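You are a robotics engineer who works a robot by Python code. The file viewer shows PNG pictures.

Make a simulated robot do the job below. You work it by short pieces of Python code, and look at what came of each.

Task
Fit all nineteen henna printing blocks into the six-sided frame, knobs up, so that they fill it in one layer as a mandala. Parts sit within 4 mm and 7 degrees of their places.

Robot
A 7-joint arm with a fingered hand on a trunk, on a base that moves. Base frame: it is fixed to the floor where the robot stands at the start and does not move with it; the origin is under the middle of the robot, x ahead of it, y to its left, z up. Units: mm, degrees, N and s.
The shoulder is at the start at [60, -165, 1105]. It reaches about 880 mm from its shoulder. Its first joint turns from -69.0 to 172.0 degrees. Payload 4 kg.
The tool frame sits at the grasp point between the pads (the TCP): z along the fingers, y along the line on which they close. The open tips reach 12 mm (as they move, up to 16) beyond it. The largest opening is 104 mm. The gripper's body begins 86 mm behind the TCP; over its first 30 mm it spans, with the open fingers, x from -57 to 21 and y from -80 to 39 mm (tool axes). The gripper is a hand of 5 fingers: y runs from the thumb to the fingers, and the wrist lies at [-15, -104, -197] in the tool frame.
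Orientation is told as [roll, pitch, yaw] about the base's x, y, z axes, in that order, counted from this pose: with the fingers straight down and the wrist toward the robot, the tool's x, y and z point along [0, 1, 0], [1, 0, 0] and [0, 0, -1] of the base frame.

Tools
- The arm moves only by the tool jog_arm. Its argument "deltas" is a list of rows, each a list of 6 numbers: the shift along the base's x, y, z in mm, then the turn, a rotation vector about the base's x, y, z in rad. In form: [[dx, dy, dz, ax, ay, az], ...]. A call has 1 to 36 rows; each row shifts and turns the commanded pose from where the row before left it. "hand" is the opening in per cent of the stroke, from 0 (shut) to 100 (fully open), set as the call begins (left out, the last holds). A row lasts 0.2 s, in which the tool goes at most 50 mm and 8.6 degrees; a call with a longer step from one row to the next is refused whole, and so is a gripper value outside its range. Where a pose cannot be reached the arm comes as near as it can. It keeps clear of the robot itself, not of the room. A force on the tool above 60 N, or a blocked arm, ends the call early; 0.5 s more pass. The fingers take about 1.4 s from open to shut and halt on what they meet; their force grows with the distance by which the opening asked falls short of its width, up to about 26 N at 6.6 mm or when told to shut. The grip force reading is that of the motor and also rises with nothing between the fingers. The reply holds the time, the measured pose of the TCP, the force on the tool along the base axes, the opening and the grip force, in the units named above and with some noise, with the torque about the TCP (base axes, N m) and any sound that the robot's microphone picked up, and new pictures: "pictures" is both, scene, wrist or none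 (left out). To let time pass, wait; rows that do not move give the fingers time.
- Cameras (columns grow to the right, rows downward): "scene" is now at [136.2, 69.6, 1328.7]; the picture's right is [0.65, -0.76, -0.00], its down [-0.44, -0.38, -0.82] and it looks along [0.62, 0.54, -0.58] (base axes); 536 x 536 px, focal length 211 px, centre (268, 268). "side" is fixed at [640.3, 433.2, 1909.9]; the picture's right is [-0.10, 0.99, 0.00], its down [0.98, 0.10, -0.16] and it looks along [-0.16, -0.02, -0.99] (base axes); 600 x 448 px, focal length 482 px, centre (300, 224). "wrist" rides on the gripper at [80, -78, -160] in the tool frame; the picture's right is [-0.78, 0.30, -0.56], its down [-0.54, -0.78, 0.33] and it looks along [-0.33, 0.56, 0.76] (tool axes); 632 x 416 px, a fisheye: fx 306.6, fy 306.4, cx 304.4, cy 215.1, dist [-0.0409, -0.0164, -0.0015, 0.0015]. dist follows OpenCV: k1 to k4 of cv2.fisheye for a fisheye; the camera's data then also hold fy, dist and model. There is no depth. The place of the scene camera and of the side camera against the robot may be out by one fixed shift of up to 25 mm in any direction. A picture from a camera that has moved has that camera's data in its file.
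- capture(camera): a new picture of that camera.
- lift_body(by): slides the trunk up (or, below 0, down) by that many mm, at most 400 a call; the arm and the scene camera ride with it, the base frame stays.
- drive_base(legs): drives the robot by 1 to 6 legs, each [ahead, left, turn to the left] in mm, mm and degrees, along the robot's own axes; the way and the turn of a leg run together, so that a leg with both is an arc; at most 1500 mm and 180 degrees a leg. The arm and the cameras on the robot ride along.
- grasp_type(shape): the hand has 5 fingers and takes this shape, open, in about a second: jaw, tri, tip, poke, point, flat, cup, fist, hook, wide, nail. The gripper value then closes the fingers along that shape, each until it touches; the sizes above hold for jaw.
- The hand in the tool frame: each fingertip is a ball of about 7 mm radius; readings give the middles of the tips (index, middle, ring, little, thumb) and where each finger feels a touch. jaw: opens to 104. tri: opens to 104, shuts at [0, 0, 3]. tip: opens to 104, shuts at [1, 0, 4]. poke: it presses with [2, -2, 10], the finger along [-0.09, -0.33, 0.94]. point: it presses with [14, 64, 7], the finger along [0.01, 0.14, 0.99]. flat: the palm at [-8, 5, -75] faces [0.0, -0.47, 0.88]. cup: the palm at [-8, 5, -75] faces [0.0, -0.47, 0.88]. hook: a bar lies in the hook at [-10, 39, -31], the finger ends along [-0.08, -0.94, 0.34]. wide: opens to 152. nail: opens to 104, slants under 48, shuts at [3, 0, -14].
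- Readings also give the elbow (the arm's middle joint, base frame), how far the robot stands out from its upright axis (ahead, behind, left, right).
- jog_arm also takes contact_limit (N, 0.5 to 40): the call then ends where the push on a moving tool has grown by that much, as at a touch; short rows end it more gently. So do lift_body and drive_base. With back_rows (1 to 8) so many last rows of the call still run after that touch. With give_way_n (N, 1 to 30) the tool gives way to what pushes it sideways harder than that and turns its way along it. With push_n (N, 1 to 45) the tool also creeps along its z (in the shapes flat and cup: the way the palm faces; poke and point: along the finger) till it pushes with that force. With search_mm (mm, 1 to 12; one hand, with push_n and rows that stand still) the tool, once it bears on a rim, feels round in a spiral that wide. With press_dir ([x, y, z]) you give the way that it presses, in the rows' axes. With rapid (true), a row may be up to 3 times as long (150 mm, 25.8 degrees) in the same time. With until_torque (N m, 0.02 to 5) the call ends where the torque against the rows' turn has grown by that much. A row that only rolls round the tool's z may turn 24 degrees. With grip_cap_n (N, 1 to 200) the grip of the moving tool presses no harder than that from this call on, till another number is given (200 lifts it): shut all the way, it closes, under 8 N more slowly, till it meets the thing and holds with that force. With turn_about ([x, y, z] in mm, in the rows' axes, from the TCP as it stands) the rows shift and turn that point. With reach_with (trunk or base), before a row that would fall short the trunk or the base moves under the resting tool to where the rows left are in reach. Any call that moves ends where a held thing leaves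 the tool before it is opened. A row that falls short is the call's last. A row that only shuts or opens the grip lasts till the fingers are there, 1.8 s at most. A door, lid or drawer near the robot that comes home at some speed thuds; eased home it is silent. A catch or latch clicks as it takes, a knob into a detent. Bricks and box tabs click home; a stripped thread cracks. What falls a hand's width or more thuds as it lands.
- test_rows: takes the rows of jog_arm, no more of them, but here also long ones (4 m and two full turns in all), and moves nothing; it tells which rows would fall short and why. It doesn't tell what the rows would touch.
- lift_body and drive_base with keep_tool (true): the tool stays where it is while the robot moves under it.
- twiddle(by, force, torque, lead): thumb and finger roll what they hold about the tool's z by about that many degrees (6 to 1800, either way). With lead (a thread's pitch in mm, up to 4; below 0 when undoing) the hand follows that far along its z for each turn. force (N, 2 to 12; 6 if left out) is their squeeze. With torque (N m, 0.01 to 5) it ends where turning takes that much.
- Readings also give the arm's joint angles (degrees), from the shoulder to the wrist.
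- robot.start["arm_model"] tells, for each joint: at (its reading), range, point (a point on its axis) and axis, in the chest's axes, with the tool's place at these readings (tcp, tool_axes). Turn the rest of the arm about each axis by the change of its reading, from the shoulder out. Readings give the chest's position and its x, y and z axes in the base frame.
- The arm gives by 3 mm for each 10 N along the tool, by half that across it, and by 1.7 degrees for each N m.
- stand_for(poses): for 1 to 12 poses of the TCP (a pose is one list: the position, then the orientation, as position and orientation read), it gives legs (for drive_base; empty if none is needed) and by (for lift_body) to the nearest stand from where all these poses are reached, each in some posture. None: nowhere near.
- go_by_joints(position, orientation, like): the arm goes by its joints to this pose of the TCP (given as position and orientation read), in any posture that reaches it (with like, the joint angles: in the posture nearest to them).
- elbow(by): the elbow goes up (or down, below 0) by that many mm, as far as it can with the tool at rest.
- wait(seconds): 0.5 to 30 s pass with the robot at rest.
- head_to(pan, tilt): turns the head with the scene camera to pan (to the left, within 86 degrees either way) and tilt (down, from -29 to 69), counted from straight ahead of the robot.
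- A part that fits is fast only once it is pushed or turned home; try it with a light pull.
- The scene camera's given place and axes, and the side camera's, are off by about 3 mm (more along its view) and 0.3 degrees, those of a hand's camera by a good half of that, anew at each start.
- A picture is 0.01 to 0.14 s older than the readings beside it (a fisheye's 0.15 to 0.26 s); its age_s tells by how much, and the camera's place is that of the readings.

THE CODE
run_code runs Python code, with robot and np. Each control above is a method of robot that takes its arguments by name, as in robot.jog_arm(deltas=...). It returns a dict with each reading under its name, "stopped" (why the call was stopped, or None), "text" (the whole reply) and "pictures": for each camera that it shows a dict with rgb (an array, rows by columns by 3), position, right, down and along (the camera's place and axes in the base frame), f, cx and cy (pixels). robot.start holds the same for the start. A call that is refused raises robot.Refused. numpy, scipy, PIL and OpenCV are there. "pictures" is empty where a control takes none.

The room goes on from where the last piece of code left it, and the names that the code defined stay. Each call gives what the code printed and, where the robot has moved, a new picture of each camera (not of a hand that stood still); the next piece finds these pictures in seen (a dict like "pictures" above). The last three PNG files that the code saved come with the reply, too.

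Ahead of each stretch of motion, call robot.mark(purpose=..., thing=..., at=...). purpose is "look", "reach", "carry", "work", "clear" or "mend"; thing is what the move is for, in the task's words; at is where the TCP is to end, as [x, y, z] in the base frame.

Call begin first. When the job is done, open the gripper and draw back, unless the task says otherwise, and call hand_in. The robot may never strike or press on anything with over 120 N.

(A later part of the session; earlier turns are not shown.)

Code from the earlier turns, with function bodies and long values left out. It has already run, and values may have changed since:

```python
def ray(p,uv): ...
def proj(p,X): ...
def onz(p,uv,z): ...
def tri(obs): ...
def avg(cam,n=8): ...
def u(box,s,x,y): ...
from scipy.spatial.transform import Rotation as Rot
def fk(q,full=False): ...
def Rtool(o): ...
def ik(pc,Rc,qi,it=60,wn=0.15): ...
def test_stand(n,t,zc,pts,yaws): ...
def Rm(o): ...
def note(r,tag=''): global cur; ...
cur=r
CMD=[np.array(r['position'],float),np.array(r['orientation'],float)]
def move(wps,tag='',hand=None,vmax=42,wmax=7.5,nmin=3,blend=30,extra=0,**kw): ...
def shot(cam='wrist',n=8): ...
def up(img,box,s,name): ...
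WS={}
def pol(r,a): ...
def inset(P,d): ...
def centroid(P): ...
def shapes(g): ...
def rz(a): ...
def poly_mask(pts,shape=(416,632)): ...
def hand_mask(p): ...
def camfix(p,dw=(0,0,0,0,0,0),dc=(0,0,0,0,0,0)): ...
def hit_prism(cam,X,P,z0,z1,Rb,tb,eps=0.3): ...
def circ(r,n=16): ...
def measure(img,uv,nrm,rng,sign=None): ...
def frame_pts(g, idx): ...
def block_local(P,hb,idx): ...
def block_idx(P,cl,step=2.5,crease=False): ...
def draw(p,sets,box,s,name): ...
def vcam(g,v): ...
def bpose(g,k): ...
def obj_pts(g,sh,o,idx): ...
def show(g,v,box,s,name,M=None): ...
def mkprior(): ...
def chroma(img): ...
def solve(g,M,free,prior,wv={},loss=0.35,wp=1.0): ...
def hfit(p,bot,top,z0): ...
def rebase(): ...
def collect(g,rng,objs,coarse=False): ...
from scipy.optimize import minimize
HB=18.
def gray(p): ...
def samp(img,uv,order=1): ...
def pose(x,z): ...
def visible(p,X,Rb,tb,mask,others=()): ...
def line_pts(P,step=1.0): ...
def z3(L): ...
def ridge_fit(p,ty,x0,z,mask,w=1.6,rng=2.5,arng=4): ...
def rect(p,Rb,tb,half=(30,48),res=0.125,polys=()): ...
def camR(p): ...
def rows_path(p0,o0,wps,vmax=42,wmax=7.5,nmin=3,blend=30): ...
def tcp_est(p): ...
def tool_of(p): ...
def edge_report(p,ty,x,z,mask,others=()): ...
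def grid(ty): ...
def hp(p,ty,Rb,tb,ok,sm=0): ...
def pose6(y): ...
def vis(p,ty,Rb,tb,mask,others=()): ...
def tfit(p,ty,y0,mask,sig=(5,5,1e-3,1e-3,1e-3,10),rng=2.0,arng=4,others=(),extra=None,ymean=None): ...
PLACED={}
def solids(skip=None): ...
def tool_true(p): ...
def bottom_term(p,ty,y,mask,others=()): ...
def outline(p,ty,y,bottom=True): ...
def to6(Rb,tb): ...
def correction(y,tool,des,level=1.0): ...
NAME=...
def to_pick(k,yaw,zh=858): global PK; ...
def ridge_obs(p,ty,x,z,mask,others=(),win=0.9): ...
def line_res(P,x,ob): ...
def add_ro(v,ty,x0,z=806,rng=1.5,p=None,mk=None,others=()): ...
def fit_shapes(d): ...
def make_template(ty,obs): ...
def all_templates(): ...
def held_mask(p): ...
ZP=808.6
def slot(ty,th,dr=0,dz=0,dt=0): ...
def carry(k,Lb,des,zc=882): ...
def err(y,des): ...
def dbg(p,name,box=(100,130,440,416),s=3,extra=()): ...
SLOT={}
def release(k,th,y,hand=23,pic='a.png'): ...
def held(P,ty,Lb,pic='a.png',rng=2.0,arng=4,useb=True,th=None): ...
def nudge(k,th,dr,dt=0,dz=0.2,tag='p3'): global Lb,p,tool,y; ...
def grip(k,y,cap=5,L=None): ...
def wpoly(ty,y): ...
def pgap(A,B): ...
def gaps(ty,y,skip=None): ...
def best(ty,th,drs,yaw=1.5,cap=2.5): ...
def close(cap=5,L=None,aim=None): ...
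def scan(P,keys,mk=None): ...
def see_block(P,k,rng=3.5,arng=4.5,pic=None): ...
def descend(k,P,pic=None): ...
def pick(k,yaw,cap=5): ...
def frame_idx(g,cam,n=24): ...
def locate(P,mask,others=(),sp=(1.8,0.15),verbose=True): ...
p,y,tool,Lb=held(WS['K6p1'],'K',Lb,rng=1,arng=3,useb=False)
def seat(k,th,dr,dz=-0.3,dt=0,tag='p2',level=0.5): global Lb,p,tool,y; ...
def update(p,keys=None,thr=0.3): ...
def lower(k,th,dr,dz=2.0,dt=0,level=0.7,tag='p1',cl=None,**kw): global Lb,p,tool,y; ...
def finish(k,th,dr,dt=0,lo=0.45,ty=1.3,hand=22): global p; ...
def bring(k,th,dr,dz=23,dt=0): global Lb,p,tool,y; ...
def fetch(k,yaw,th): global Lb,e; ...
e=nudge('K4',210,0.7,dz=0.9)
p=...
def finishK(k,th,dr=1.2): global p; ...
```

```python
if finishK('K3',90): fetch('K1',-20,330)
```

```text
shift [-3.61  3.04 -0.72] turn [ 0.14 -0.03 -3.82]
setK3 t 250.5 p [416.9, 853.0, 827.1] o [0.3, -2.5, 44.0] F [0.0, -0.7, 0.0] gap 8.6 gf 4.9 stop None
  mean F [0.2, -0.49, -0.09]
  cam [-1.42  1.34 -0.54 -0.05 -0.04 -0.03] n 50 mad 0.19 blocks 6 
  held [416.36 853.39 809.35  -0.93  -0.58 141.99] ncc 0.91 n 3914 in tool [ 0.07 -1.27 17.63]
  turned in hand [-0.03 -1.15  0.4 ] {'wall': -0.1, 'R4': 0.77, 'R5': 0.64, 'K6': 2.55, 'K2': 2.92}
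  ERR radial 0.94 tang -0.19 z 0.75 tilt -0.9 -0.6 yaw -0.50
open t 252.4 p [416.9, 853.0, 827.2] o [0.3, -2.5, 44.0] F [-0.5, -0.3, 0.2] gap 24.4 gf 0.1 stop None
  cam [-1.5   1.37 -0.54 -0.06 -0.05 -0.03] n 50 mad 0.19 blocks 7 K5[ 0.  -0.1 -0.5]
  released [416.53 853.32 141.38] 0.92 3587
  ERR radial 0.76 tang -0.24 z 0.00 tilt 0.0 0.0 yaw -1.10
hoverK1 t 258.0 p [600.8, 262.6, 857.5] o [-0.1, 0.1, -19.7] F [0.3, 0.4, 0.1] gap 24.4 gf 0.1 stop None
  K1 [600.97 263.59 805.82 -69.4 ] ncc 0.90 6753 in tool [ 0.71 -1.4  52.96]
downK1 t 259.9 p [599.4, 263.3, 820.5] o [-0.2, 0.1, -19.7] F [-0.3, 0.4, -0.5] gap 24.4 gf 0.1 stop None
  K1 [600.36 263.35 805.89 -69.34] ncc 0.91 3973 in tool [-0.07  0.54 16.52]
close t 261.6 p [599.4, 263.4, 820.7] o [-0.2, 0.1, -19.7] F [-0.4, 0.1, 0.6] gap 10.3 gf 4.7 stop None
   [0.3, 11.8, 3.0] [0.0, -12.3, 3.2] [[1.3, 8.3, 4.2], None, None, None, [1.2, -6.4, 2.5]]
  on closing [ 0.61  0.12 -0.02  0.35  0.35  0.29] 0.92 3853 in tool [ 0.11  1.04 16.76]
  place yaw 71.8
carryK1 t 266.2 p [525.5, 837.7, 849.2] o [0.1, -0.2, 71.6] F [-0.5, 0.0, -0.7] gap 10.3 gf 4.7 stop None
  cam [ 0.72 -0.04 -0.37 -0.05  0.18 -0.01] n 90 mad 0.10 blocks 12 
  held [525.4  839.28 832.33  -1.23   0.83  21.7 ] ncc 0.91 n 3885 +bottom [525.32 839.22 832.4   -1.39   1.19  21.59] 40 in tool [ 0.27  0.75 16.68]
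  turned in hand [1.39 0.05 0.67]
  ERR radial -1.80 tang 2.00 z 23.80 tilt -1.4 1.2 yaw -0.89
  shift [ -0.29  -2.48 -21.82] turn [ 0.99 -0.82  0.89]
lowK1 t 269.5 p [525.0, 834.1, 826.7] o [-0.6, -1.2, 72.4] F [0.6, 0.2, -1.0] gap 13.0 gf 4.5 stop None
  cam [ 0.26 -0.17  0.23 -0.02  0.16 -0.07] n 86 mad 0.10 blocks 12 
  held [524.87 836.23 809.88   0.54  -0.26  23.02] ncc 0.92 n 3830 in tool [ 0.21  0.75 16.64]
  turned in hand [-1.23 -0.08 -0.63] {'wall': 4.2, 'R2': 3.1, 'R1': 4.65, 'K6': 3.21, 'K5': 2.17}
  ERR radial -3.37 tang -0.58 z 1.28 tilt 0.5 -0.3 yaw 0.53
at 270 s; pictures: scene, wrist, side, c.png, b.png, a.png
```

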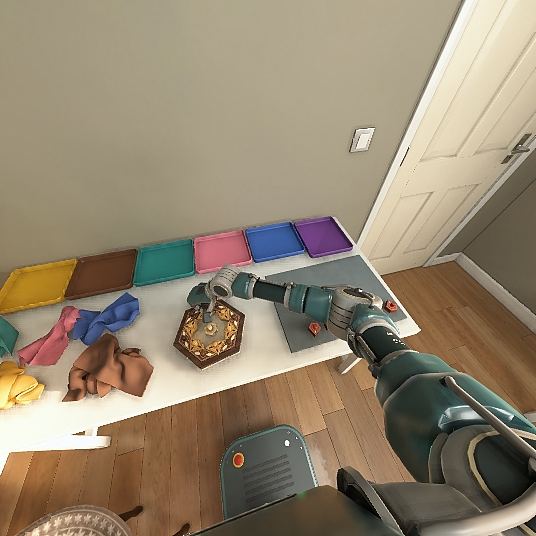

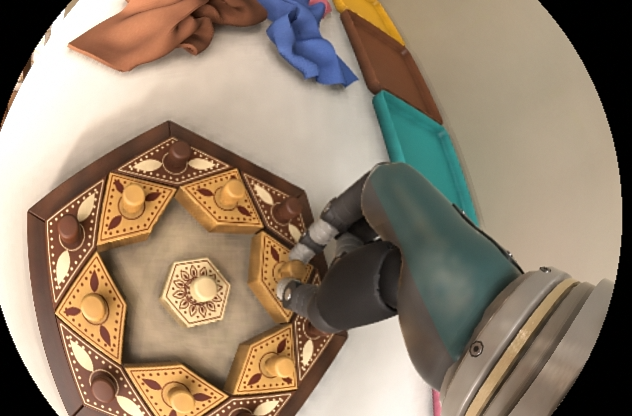

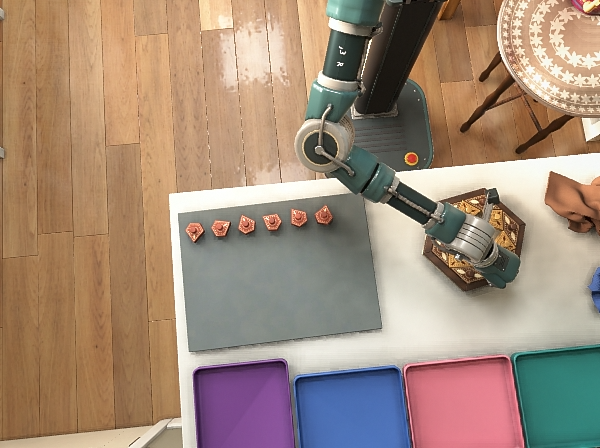

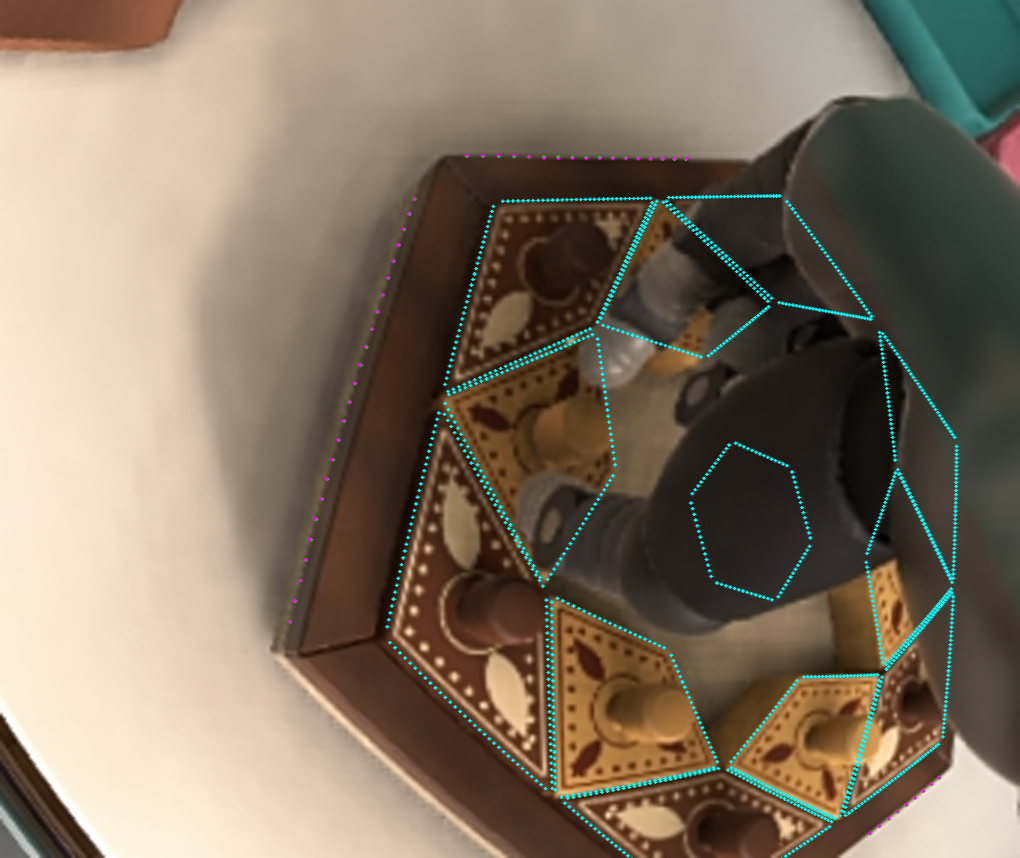

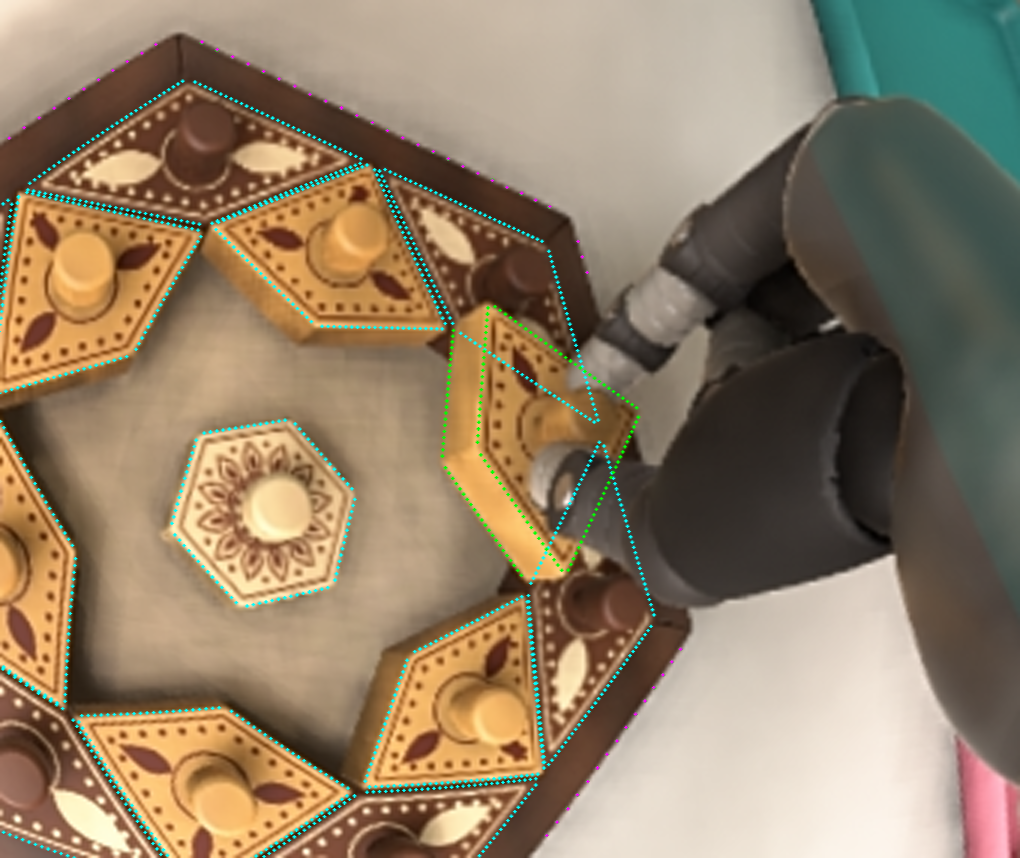

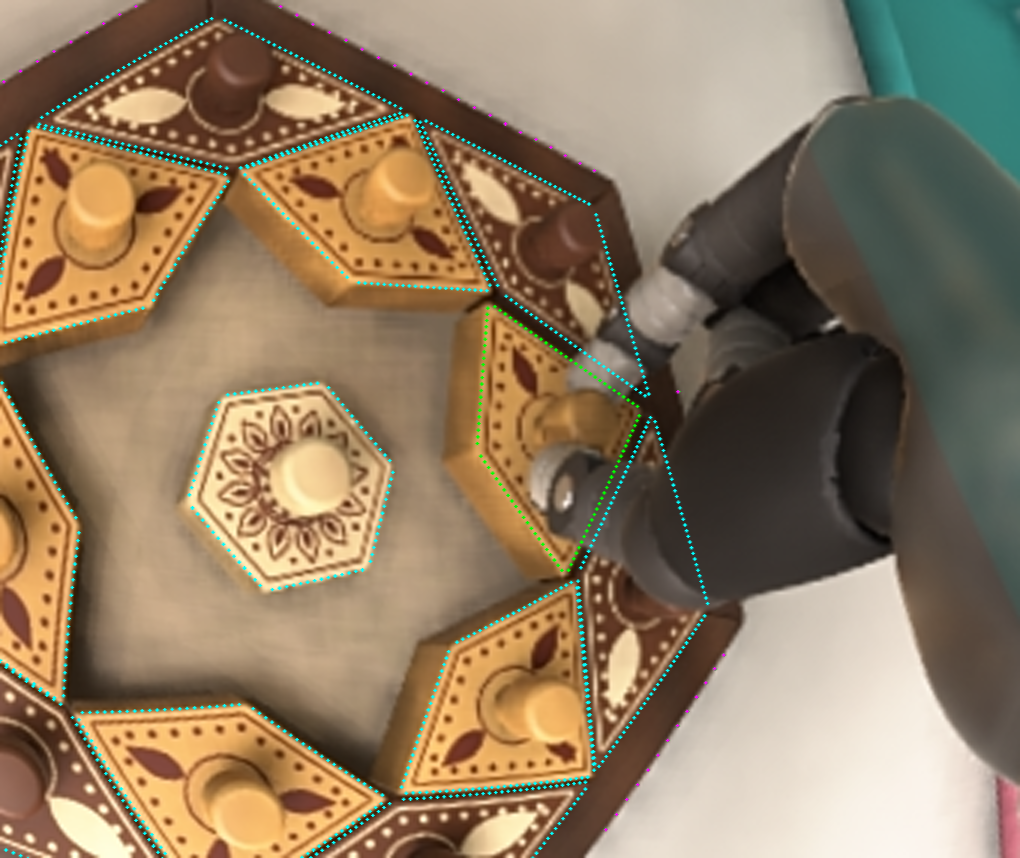

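```python
if finishK('K1',330):
    update(p)
    for k in PLACED:
        if k!='H': print(k,SLOT[k],end='');err(PLACED[k].copy(),slot(k[0],SLOT[k]))
    print(PLACED['H'])
    for th in range(0,360,60): print(th,end='');best('P',th,np.arange(-0.5,2,0.1),yaw=1.0)
```

```text
shift [ 4.03  2.37 -1.13] turn [-0.27  0.14 -0.53]
setK1 t 271.0 p [528.6, 836.6, 824.5] o [-0.5, -0.9, 72.2] F [-0.6, 0.0, 1.1] gap 13.1 gf 5.2 stop None
  mean F [0.23, 0.03, -0.27]
  cam [-0.48  1.85 -0.88 -0.09  0.09 -0.07] n 85 mad 0.10 blocks 12 
  held [528.76 838.82 808.16   1.76  -0.51  24.3 ] ncc 0.92 n 3799 in tool [-0.06  0.91 16.61]
  turned in hand [-1.44  0.02 -1.53] {'wall': -0.37, 'R2': 0.05, 'R1': 0.36, 'K6': 2.34, 'K5': 3.44}
  ERR radial 1.22 tang 0.32 z -0.44 tilt 1.8 -0.5 yaw 1.82
  shift [ 0.09 -0.29  0.69] turn [ 0.02  0.06 -1.82]
homeK1 t 272.5 p [530.2, 837.3, 825.0] o [-0.3, -1.0, 70.3] F [-0.2, 0.4, -0.4] gap 10.7 gf 4.9 stop None
  mean F [0.0, 0.17, -0.07]
  cam [ 0.31 -0.1  -0.79 -0.05  0.12  0.03] n 87 mad 0.12 blocks 12 
  held [528.74 838.41 809.15   2.06  -0.38  22.4 ] ncc 0.92 n 3642 in tool [ 0.07  0.99 16.58]
  ERR radial 1.05 tang -0.05 z 0.55 tilt 2.1 -0.4 yaw -0.08
{'wall': -0.21, 'R2': 0.78, 'R1': 1.28, 'K6': 2.96, 'K5': 2.62}
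open t 274.2 p [530.2, 837.2, 825.0] o [-0.3, -1.0, 70.3] F [-0.9, 0.0, -0.3] gap 23.6 gf 0.1 stop None
  cam [ 0.31 -0.04 -0.75 -0.05  0.12  0.03] n 85 mad 0.11 blocks 12 
  released [527.77 838.08  19.18] 0.9 4404
  ERR radial 0.02 tang 0.01 z 0.00 tilt 0.0 0.0 yaw -3.30
R4 60  ERR radial 0.74 tang -0.08 z 0.00 tilt 0.0 0.0 yaw 0.03
R6 180  ERR radial 0.37 tang -0.10 z 0.00 tilt 0.0 0.0 yaw -0.62
R3 240  ERR radial 0.94 tang 0.17 z 0.00 tilt 0.0 0.0 yaw 0.01
R2 300  ERR radial 0.52 tang -0.17 z 0.00 tilt 0.0 0.0 yaw -0.35
R5 120  ERR radial 0.39 tang 0.06 z 0.00 tilt 0.0 0.0 yaw 0.05
R1 0  ERR radial 1.07 tang -0.12 z 0.00 tilt 0.0 0.0 yaw -0.00
K6 30  ERR radial 1.06 tang 0.27 z 0.00 tilt 0.0 0.0 yaw -0.90
K2 150  ERR radial 0.67 tang 0.18 z 0.00 tilt 0.0 0.0 yaw -0.74
K5 270  ERR radial 1.12 tang 0.15 z 0.00 tilt 0.0 0.0 yaw -0.19
K4 210  ERR radial 0.95 tang 0.24 z 0.00 tilt 0.0 0.0 yaw -0.17
K3 90  ERR radial 0.82 tang -0.23 z 0.00 tilt 0.0 0.0 yaw -1.16
K1 330  ERR radial 0.02 tang 0.01 z 0.00 tilt 0.0 0.0 yaw -3.30
[467.59 813.35 808.8    0.     0.    -8.47]
0  best dr -0.1 dt 0.6 {'H': 1.09, 'R1': 2.59, 'K6': 1.25, 'K1': 1.16}
60  best dr 0.4 dt -0.5 {'H': 1.05, 'R4': 1.72, 'K6': 1.13, 'K3': 1.28}
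120  best dr 0.7 dt -0.3 {'H': 0.96, 'R5': 1.08, 'K2': 1.14, 'K3': 1.04}
180  best dr 0.7 dt 0.2 {'H': 1.14, 'R6': 1.0, 'K2': 1.18, 'K4': 1.3}
240  best dr 0.5 dt 0.1 {'H': 1.5, 'R3': 1.76, 'K5': 1.62, 'K4': 1.54}
300  best dr -0.5 dt -1.5 {'H': 0.89, 'R2': 2.66, 'K5': 1.09, 'K1': 0.97}
at 274 s; pictures: scene, wrist, side, a.png, c.png
```

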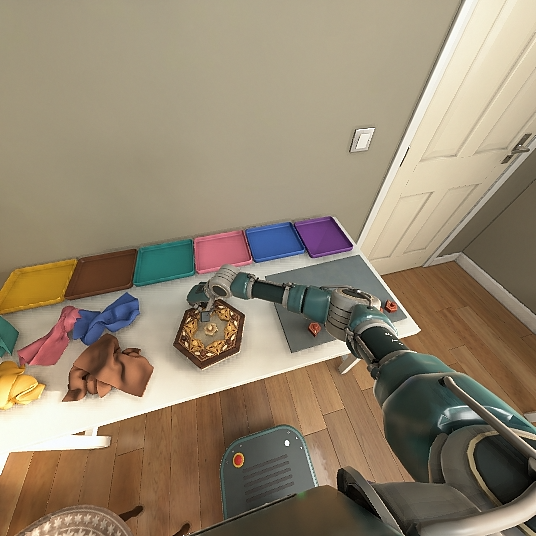

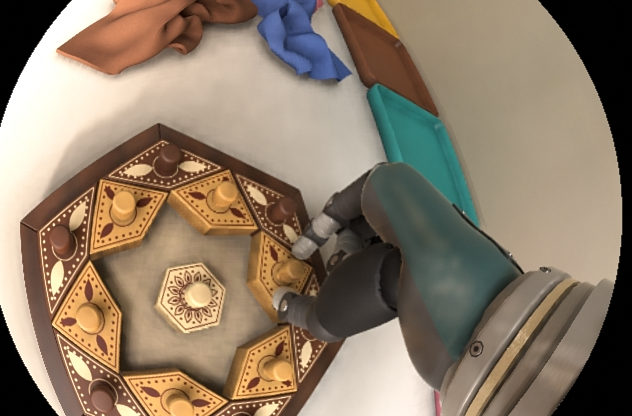

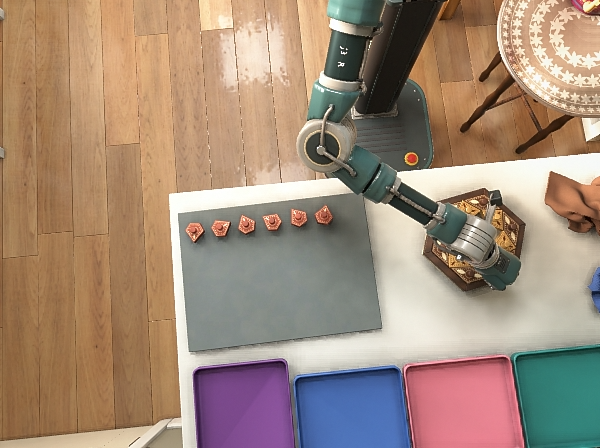

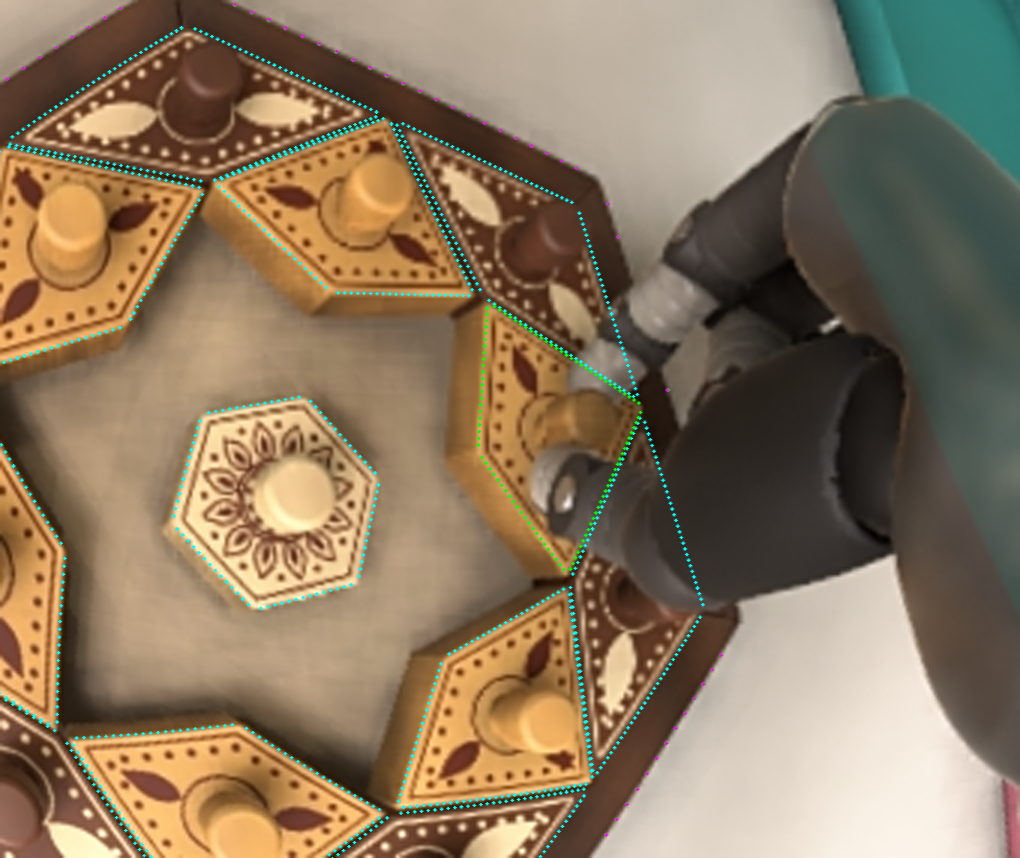

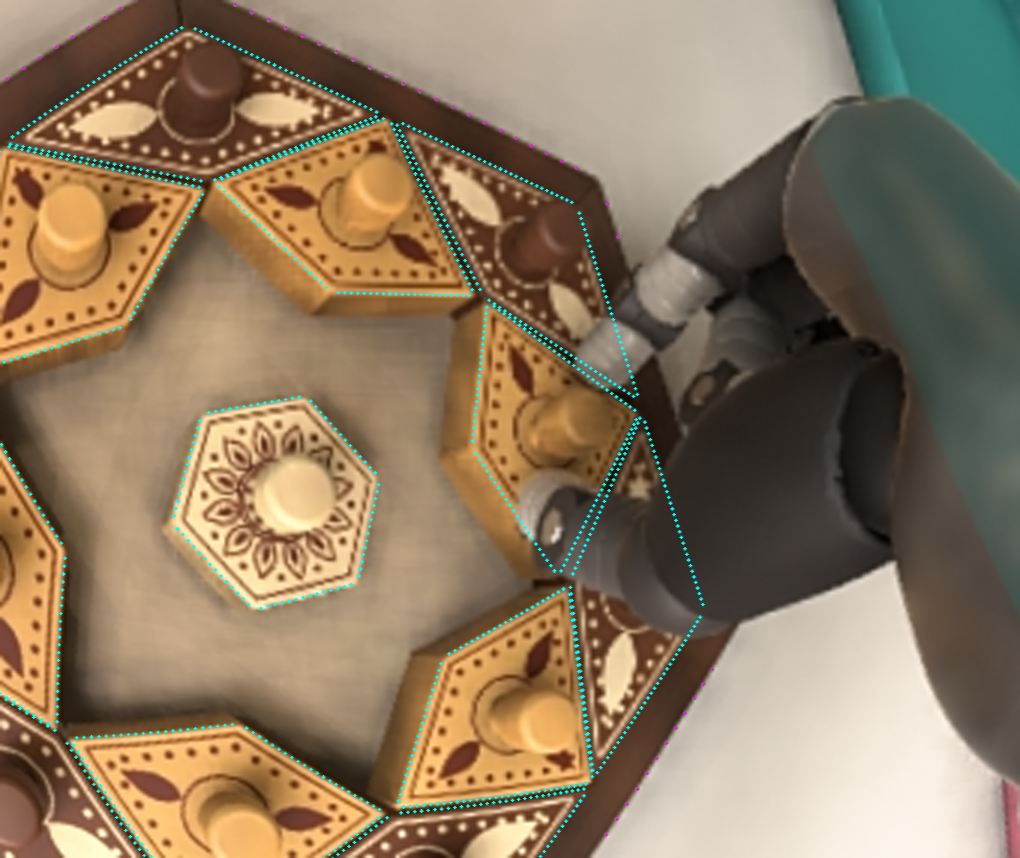

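```python
robot.mark(purpose='mend',thing=NAME['K'],at=[float(x) for x in CMD[0]])
yK=PLACED.pop('K1');Rt,t=tool_true(p);L=Rt.T@(yK[:3]-t);print(L)
close(5,L)
Lb=(Rt.T@pose6(yK)[0],np.array([0.2,0,L[2]]))
P=shot(n=10);p,y,tool,Lb=held(P,'K',Lb,rng=3,arng=6,useb=False);e=err(y,slot('K',330))
e=nudge('K1',330,1.2,dz=-0.2);print(gaps('K',y))
```

```text
[ 0.86  0.38 17.14]
close t 275.9 p [528.3, 837.0, 826.1] o [-0.4, -1.0, 70.3] F [-0.1, -0.2, 0.3] gap 8.4 gf 5.3 stop None
   [1.0, 11.9, 4.0] [-0.4, -13.9, 3.2] [[0.9, 6.1, 4.0], None, None, None, [0.6, -7.9, 3.2]]
  cam [-1.06  1.14 -0.67 -0.03  0.18 -0.03] n 87 mad 0.12 blocks 12 
  held [527.02 837.06 808.21   0.07   0.33  21.01] ncc 0.92 n 3944 in tool [ 0.29 -0.98 17.12]
  ERR radial -1.06 tang -0.64 z -0.39 tilt 0.1 0.3 yaw -1.47
  shift [ 1.83  1.46 -0.2 ] turn [ 0.01 -0.    1.47]
homeK1 t 277.0 p [530.2, 839.0, 826.6] o [-0.1, -1.1, 71.4] F [0.6, 0.3, -0.2] gap 8.4 gf 5.0 stop None
  mean F [0.14, 0.21, -0.13]
  cam [-0.31  0.19 -0.23 -0.08  0.03  0.02] n 86 mad 0.11 blocks 12 
  held [528.27 838.55 808.67   0.48   0.34  21.29] ncc 0.93 n 3974 in tool [ 0.35 -1.01 17.13]
  ERR radial 0.66 tang 0.25 z 0.07 tilt 0.5 0.3 yaw -1.19
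{'wall': 0.18, 'R2': 1.14, 'R1': 0.79, 'K6': 2.84, 'K5': 2.85}
at 277 s; pictures: scene, wrist, side, a.png
```

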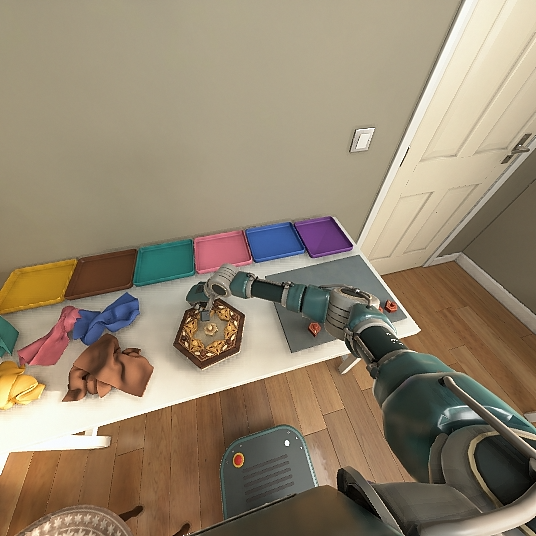

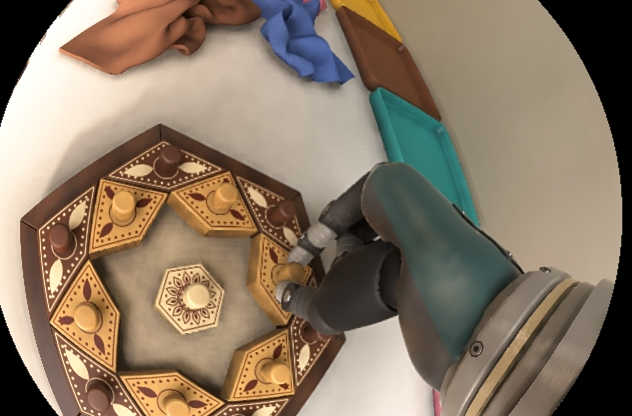

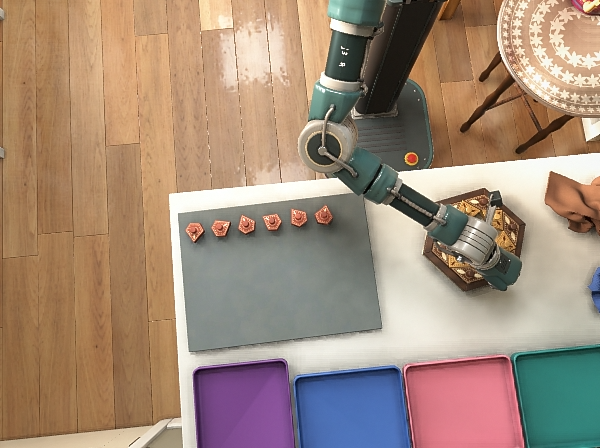

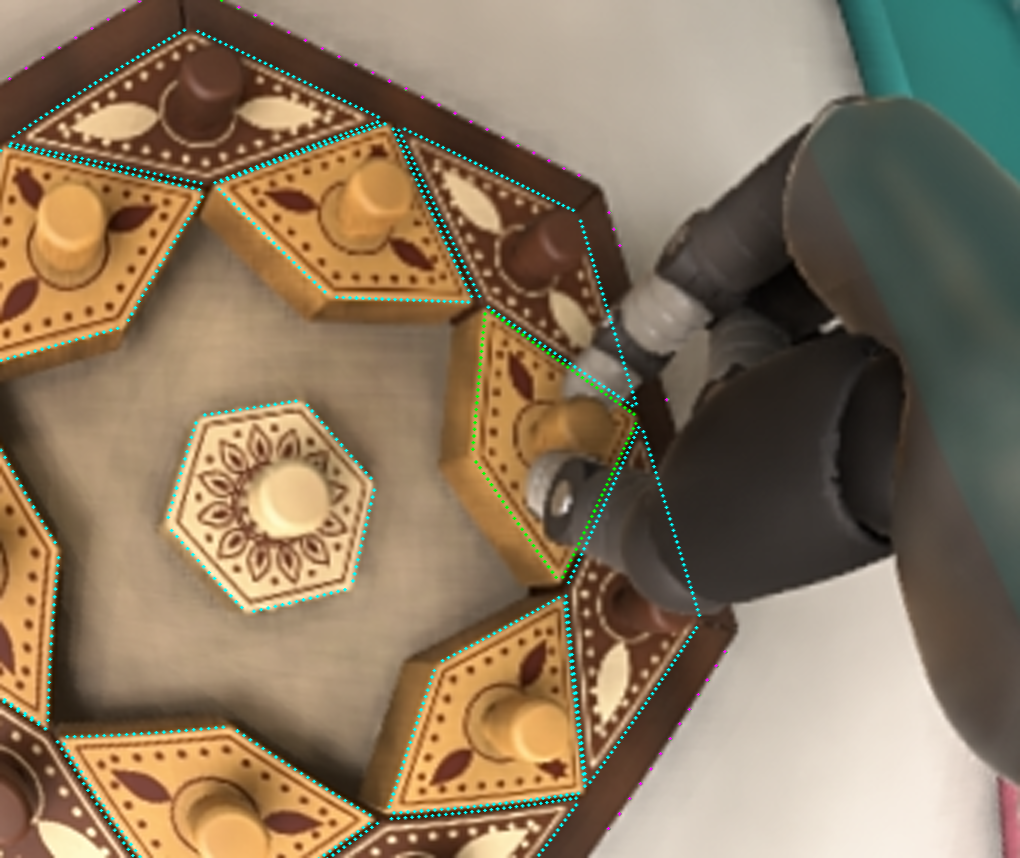

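```python
e=nudge('K1',330,1.2,dz=-0.7);print(gaps('K',y))
if e[0]>0.5 and abs(e[5])<1.6:
    p=release('K1',330,y,hand=22);update(p)
def bestP(th,rob=1.0,verbose=True):
    def f(x):
        q=slot('P',th,x[0],0,x[1])+[0,0,0,0,0,x[2]];v=[]
        for a in(-rob,rob):
            A=wpoly('P',q+[0,0,0,0,0,a]);v+=[pgap(A,wpoly(k[0],w))+(0.5 if k[0]=='R' else 0) for k,w in PLACED.items() if np.linalg.norm(w[:2]-q[:2])<55]
        return np.log(np.exp(-6*np.array(v)).sum())/6+0.005*x[2]**2
    s=minimize(f,[0.5,0,0],method='Nelder-Mead',options=dict(initial_simplex=np.array([[.5,0,0],[1,0,0],[.5,.5,0],[.5,0,1]]),xatol=.01,fatol=1e-4))
    q=slot('P',th,s.x[0],0,s.x[1])+[0,0,0,0,0,s.x[2]]
    if verbose: print('  best',th,s.x,gaps('P',q))
    return q
for th in range(0,360,60): bestP(th)
```

```text
shift [ 0.58 -0.02 -0.7 ] turn [ 0.01 -0.01  1.19]
homeK1 t 278.1 p [529.8, 838.9, 825.0] o [-0.2, -1.0, 72.6] F [0.4, -0.8, 0.8] gap 8.5 gf 4.9 stop None
  mean F [-0.5, -0.7, 0.75]
  cam [ 0.91 -0.93 -0.45 -0.04  0.12  0.04] n 85 mad 0.10 blocks 12 
  held [529.36 838.3  808.02   0.02   0.22  21.77] ncc 0.93 n 3935 in tool [ 0.54 -1.35 17.14]
  ERR radial 1.58 tang -0.39 z -0.58 tilt 0.0 0.2 yaw -0.71
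{'wall': -0.74, 'R2': 0.21, 'R1': 0.85, 'K6': 3.78, 'K5': 2.49}
open t 280.0 p [530.2, 838.7, 825.2] o [-0.2, -1.0, 72.6] F [-0.2, 0.7, 1.2] gap 20.2 gf 0.1 stop None
  cam [ 0.82 -0.88 -0.51 -0.03  0.11  0.04] n 84 mad 0.08 blocks 12 
  released [529.03 838.24  21.51] 0.91 4268
  ERR radial 1.25 tang -0.32 z 0.00 tilt 0.0 0.0 yaw -0.98
  best 0 [ 0.4  -0.27 -0.9 ] {'H': 1.77, 'R1': 2.07, 'K6': 1.93, 'K1': 1.91}
  best 60 [ 0.48 -0.29 -0.97] {'H': 1.3, 'R4': 1.72, 'K6': 1.44, 'K3': 1.41}
  best 120 [ 0.76 -0.26 -0.92] {'H': 1.19, 'R5': 1.14, 'K2': 1.29, 'K3': 1.26}
  best 180 [ 0.66  0.2  -0.53] {'H': 1.19, 'R6': 1.06, 'K2': 1.34, 'K4': 1.3}
  best 240 [ 0.4   0.2  -0.31] {'H': 1.45, 'R3': 1.87, 'K5': 1.65, 'K4': 1.67}
  best 300 [ 0.11 -0.01 -0.7 ] {'H': 1.61, 'R2': 1.78, 'K5': 1.76, 'K1': 1.77}
at 280 s; pictures: scene, wrist, side, a.png
```

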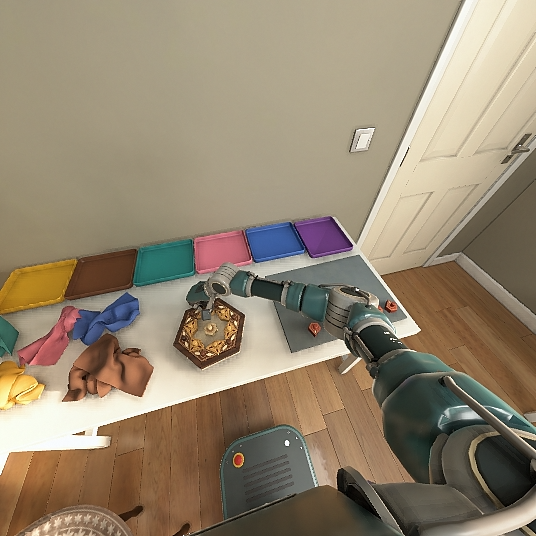

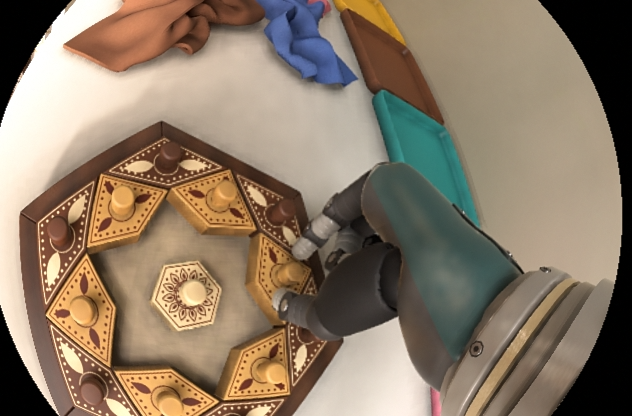

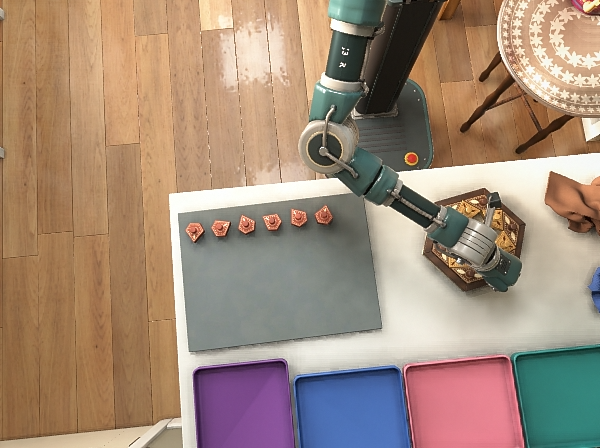

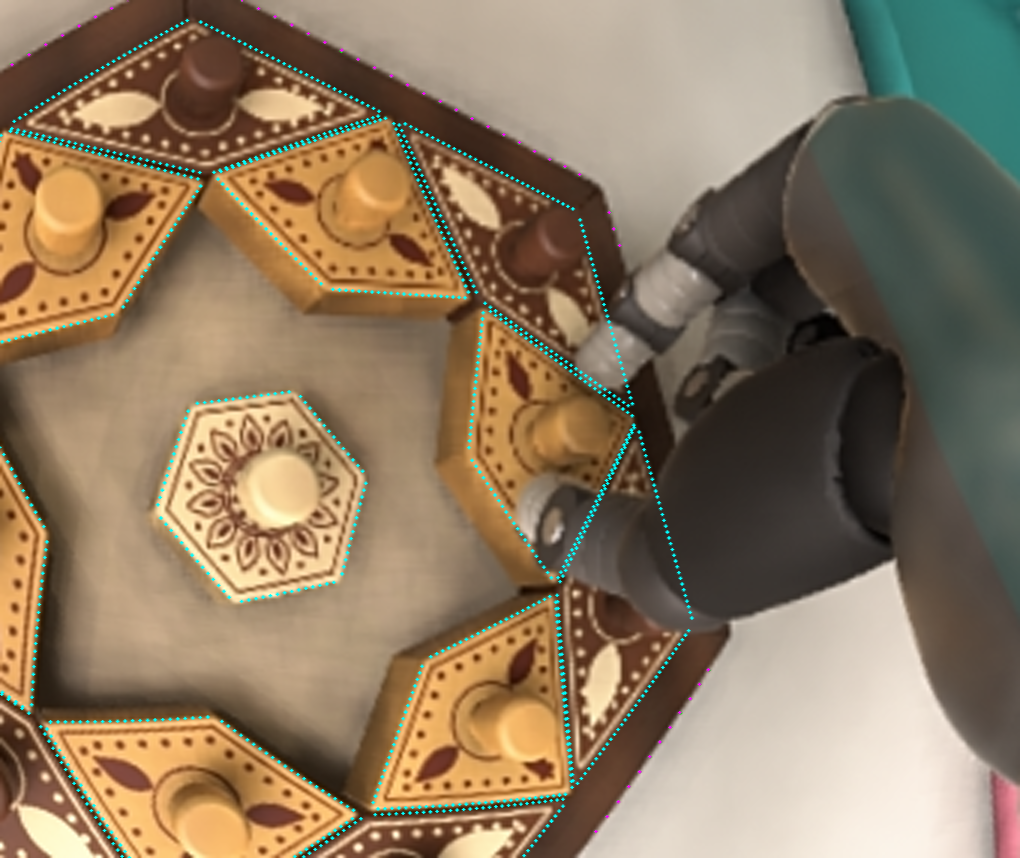

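```python
def bot(y):
    Rb,tb=pose6(y);z=y.copy();z[:3]=tb-Rb[:,2]*HB;return z
def rep(q):
    d=y-q;d[5]=(d[5]+180)%360-180;gb=gaps('P',bot(y));gt=gaps('P',y)
    print('  off',d,'bottom gaps',gb,'top min',min(gt.values()));return d,min(gb.values())
def bringP(k,th):
    global p,y,tool,Lb,Q
    Q=bestP(th);R0=Lb[0];P=carry(k,Lb,Q+[0,0,29,0,0,0])
    p,y,tool,Lb=held(P,'P',Lb,'b.png',rng=2.5,arng=6);print('  turned in hand',np.degrees(Rot.from_matrix(Lb[0]@R0.T).as_rotvec()))
    update(p);Q=bestP(th);return rep(Q)
def stage(k,dz,level=1.0,tag='p1',useb=True,vmax=4,cl=None,gain=1.0,pic='a.png'):
    global p,y,tool,Lb
    des=Q+[0,0,dz,0,0,0];R0=Lb[0]
    if gain<1: 
        dd=y-des;dd[5]=(dd[5]+180)%360-180;des[[0,1,5]]+=(1-gain)*dd[[0,1,5]]
    pn,on=correction(y,tool,des,level=level);kw={'contact_limit':cl} if cl else {}
    f=np.clip((y[2]-ZP-19.0)/(y[2]-des[2]),0.15,0.8)
    r=move([(np.r_[pn[:2],CMD[0][2]+f*(pn[2]-CMD[0][2])],on),(pn,on)],'in'+k,vmax=vmax,wmax=3,blend=0.8,extra=2,**kw)
    P=shot(n=12);WS[k+tag]=P
    p,y,tool,Lb=held(P,'P',Lb,pic,rng=2,arng=6,useb=useb);print('  turned in hand',np.degrees(Rot.from_matrix(Lb[0]@R0.T).as_rotvec()),'F',r.get('mean force'))
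    return rep(Q)
Lb=pick('P1',-24)
if Lb is not None:
    bringP('P1',0)
    d,g=stage('P1',20.6)
```

```text
hoverP1 t 285.0 p [520.0, 168.9, 857.3] o [0.1, 0.3, -24.3] F [-0.3, -0.8, -1.0] gap 20.2 gf 0.1 stop None
  P1 [518.8  170.57 805.71   5.02] ncc 0.92 4572 in tool [ 1.06 -1.36 52.87]
downP1 t 286.9 p [518.7, 171.1, 821.0] o [0.2, 0.3, -24.3] F [0.5, 0.1, -0.6] gap 20.2 gf 0.0 stop None
  P1 [519.45 168.91 805.33   5.13] ncc 0.91 2980 in tool [-1.04 -0.31 15.04]
close t 288.6 p [518.0, 170.3, 821.1] o [0.1, 0.3, -24.3] F [-0.5, 0.7, -0.4] gap 7.4 gf 4.9 stop None
   [2.0, 10.6, 4.6] [-0.5, -13.0, 2.7] [[0.3, 6.1, 4.4], None, None, None, [0.5, -8.4, 2.7]]
  on closing [-1.42  0.16 -0.06  2.01  0.34  1.58] 0.91 2638 in tool [-0.7  -0.52 16.3 ]
  best 0 [ 0.4  -0.27 -0.9 ] {'H': 1.77, 'R1': 2.07, 'K6': 1.93, 'K1': 1.91}
  place yaw 20.6
carryP1 t 293.6 p [492.2, 845.1, 853.4] o [0.4, 0.0, 20.6] F [0.1, -0.3, 0.6] gap 6.1 gf 5.2 stop None
  cam [ 0.89  1.   -1.31 -0.29 -0.02  0.02] n 48 mad 0.17 blocks 11 K1[-0.1  0.1  0.5]
  held [491.41 845.03 837.16   2.     1.21  49.56] ncc 0.87 n 2575 +bottom [491.58 844.97 837.12   1.08   0.57  49.8 ] 31 in tool [-0.22 -0.38 16.38]
  turned in hand [-0.65 -0.4   1.75]
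  best 0 [ 0.42 -0.28 -0.91] {'H': 1.76, 'R1': 2.06, 'K6': 1.91, 'K1': 1.89}
  off [-0.61  0.73 28.52  1.08  0.57 -1.77] bottom gaps {'H': 1.78, 'R1': 1.65, 'K6': 0.28, 'K1': 2.09} top min 0.65
  shift [ 0.43 -0.41 -7.92] turn [-1.07 -0.58  1.77]
inP1 t 294.9 p [492.0, 843.9, 845.6] o [-1.2, 0.3, 22.3] F [-0.7, -0.4, -0.8] gap 6.1 gf 5.2 stop None
  cam [-1.12  1.81  0.39 -0.2   0.   -0.04] n 47 mad 0.13 blocks 10 
  held [492.37 844.12 829.17   0.12   0.67  51.17] ncc 0.88 n 2575 +bottom [492.51 844.09 829.13  -0.26   0.11  51.59] 31 in tool [-0.23 -0.33 16.46]
  turned in hand [-0.16  0.12 -0.16] F [-0.47, -0.02, -0.09]
  off [ 0.31 -0.15 20.53 -0.26  0.11  0.01] bottom gaps {'H': 1.75, 'R1': 2.18, 'K6': 2.19, 'K1': 1.61} top min 1.58
at 295 s; pictures: scene, wrist, side, b.png, a.png
```

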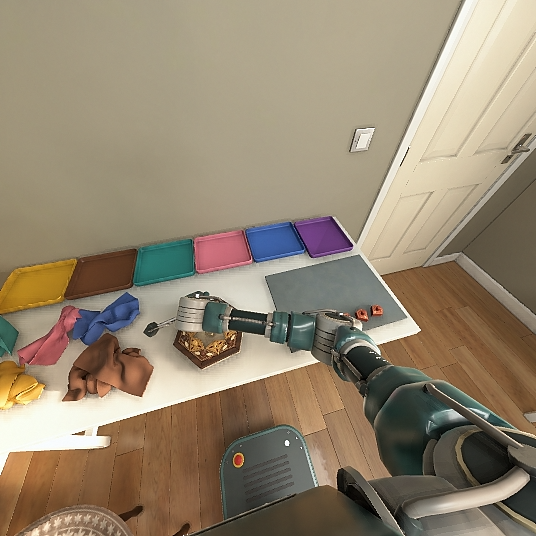

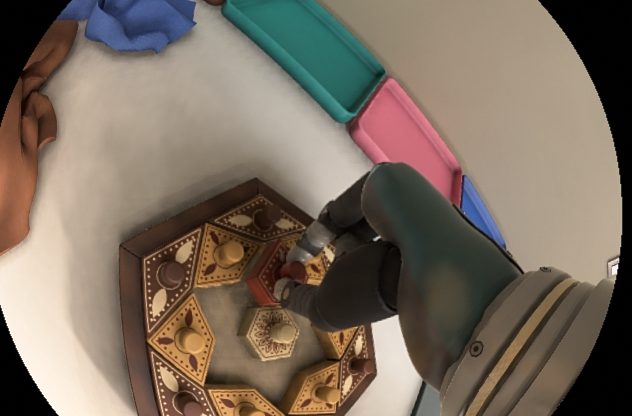

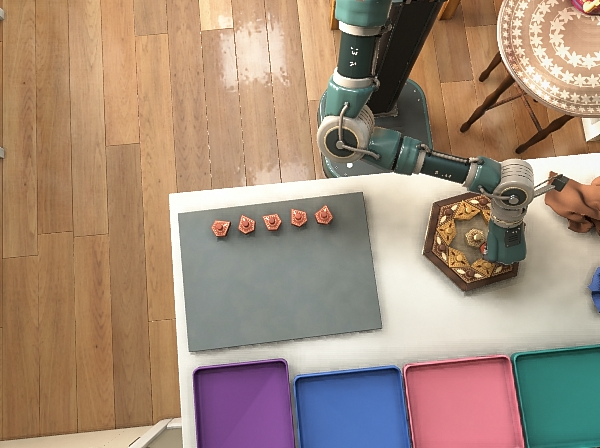

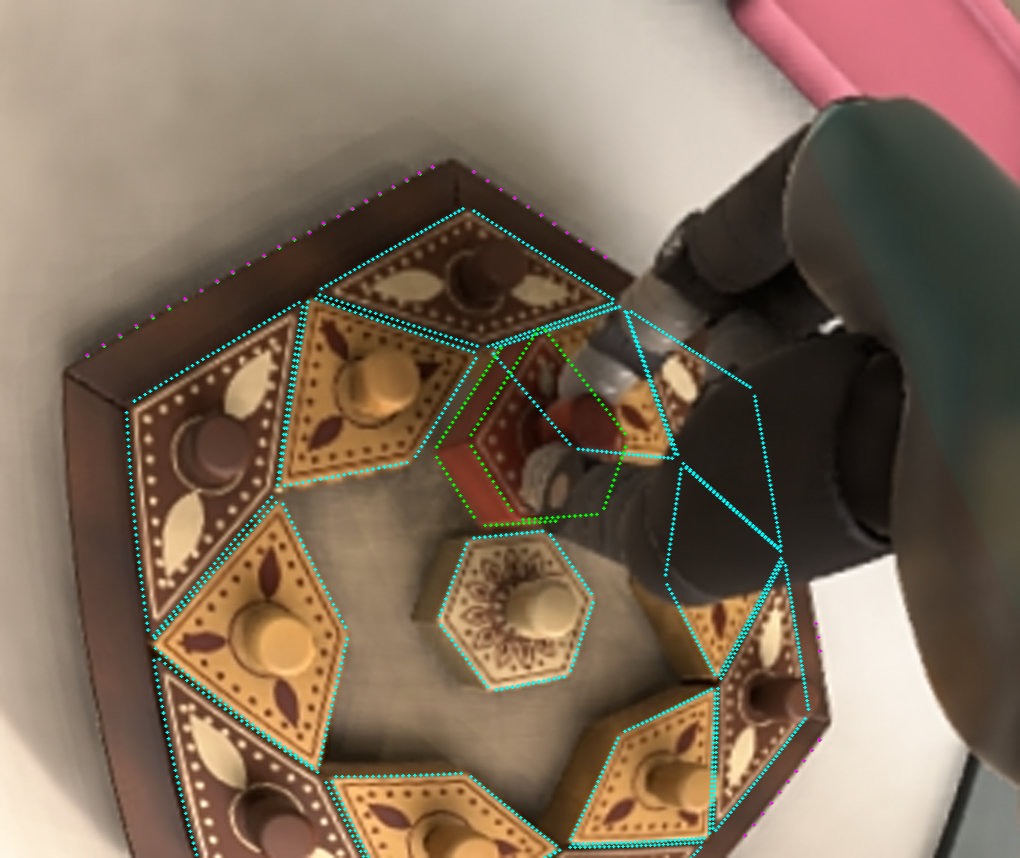

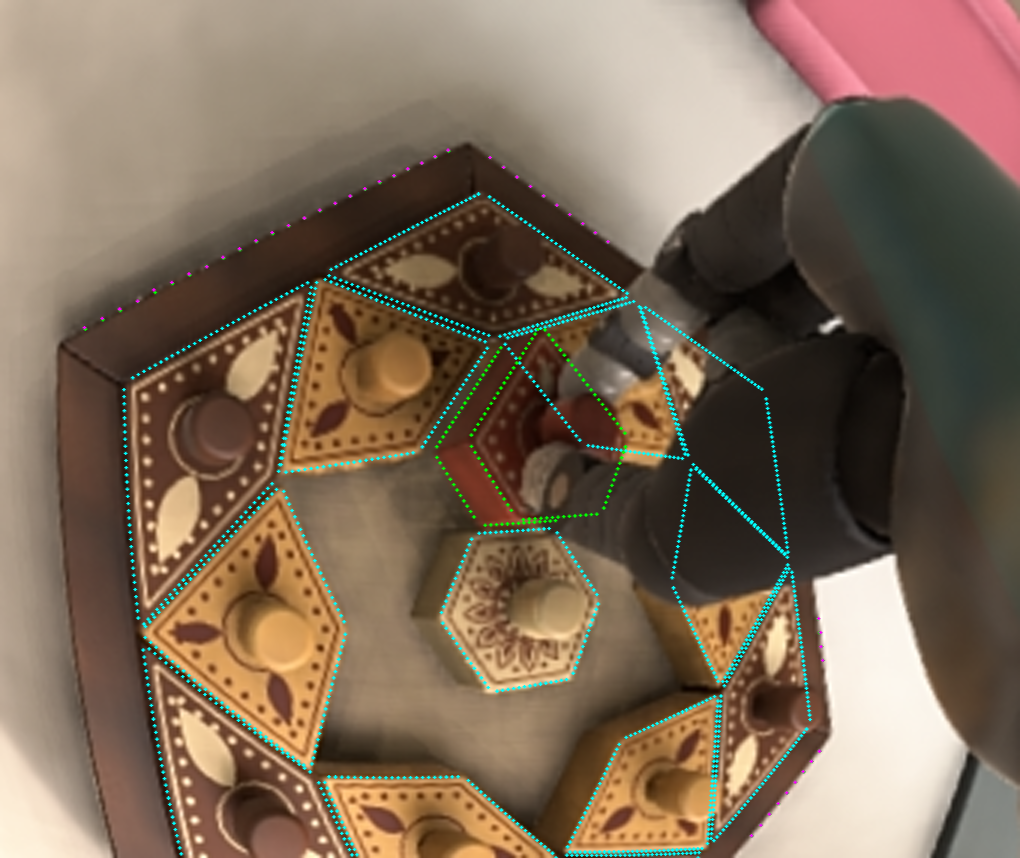

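```python
P=shot(n=10);p,y,tool,Lb=held(P,'P',Lb,'b.png',rng=2,arng=6);d,g=rep(Q)
if g>0.6:
    d,g=stage('P1',13,level=0.5,useb=False,vmax=2,cl=2,gain=0.7,tag='p2')
```

```text
cam [-1.12  1.81  0.38 -0.2   0.   -0.04] n 47 mad 0.13 blocks 10 
  held [492.39 844.12 829.09   0.36   0.73  51.2 ] ncc 0.88 n 2577 +bottom [492.54 844.08 829.06  -0.19   0.12  51.58] 31 in tool [-0.25 -0.3  16.53]
  off [ 0.35 -0.16 20.46 -0.19  0.12  0.01] bottom gaps {'H': 1.78, 'R1': 2.15, 'K6': 2.19, 'K1': 1.58} top min 1.55
  shift [-0.26  0.08 -7.46] turn [ 0.1  -0.06 -0.  ]
inP1 t 297.1 p [491.4, 844.0, 838.3] o [-1.4, -0.2, 22.1] F [0.4, -0.8, -1.1] gap 6.1 gf 4.9 stop None
  cam [-0.71  1.1  -1.78 -0.19  0.05 -0.01] n 47 mad 0.15 blocks 11 K5[ 0.1 -0.  -0.6]
  held [491.89 844.53 821.55   0.18   0.03  51.28] ncc 0.88 n 2580 in tool [-0.22 -0.36 16.58]
  turned in hand [0.2  0.41 0.32] F [0.26, 0.01, 0.25]
  off [-0.31  0.29 12.95  0.18  0.03 -0.3 ] bottom gaps {'H': 1.79, 'R1': 1.92, 'K6': 1.44, 'K1': 2.14} top min 1.49
at 297 s; pictures: scene, wrist, side, b.png, a.png
```

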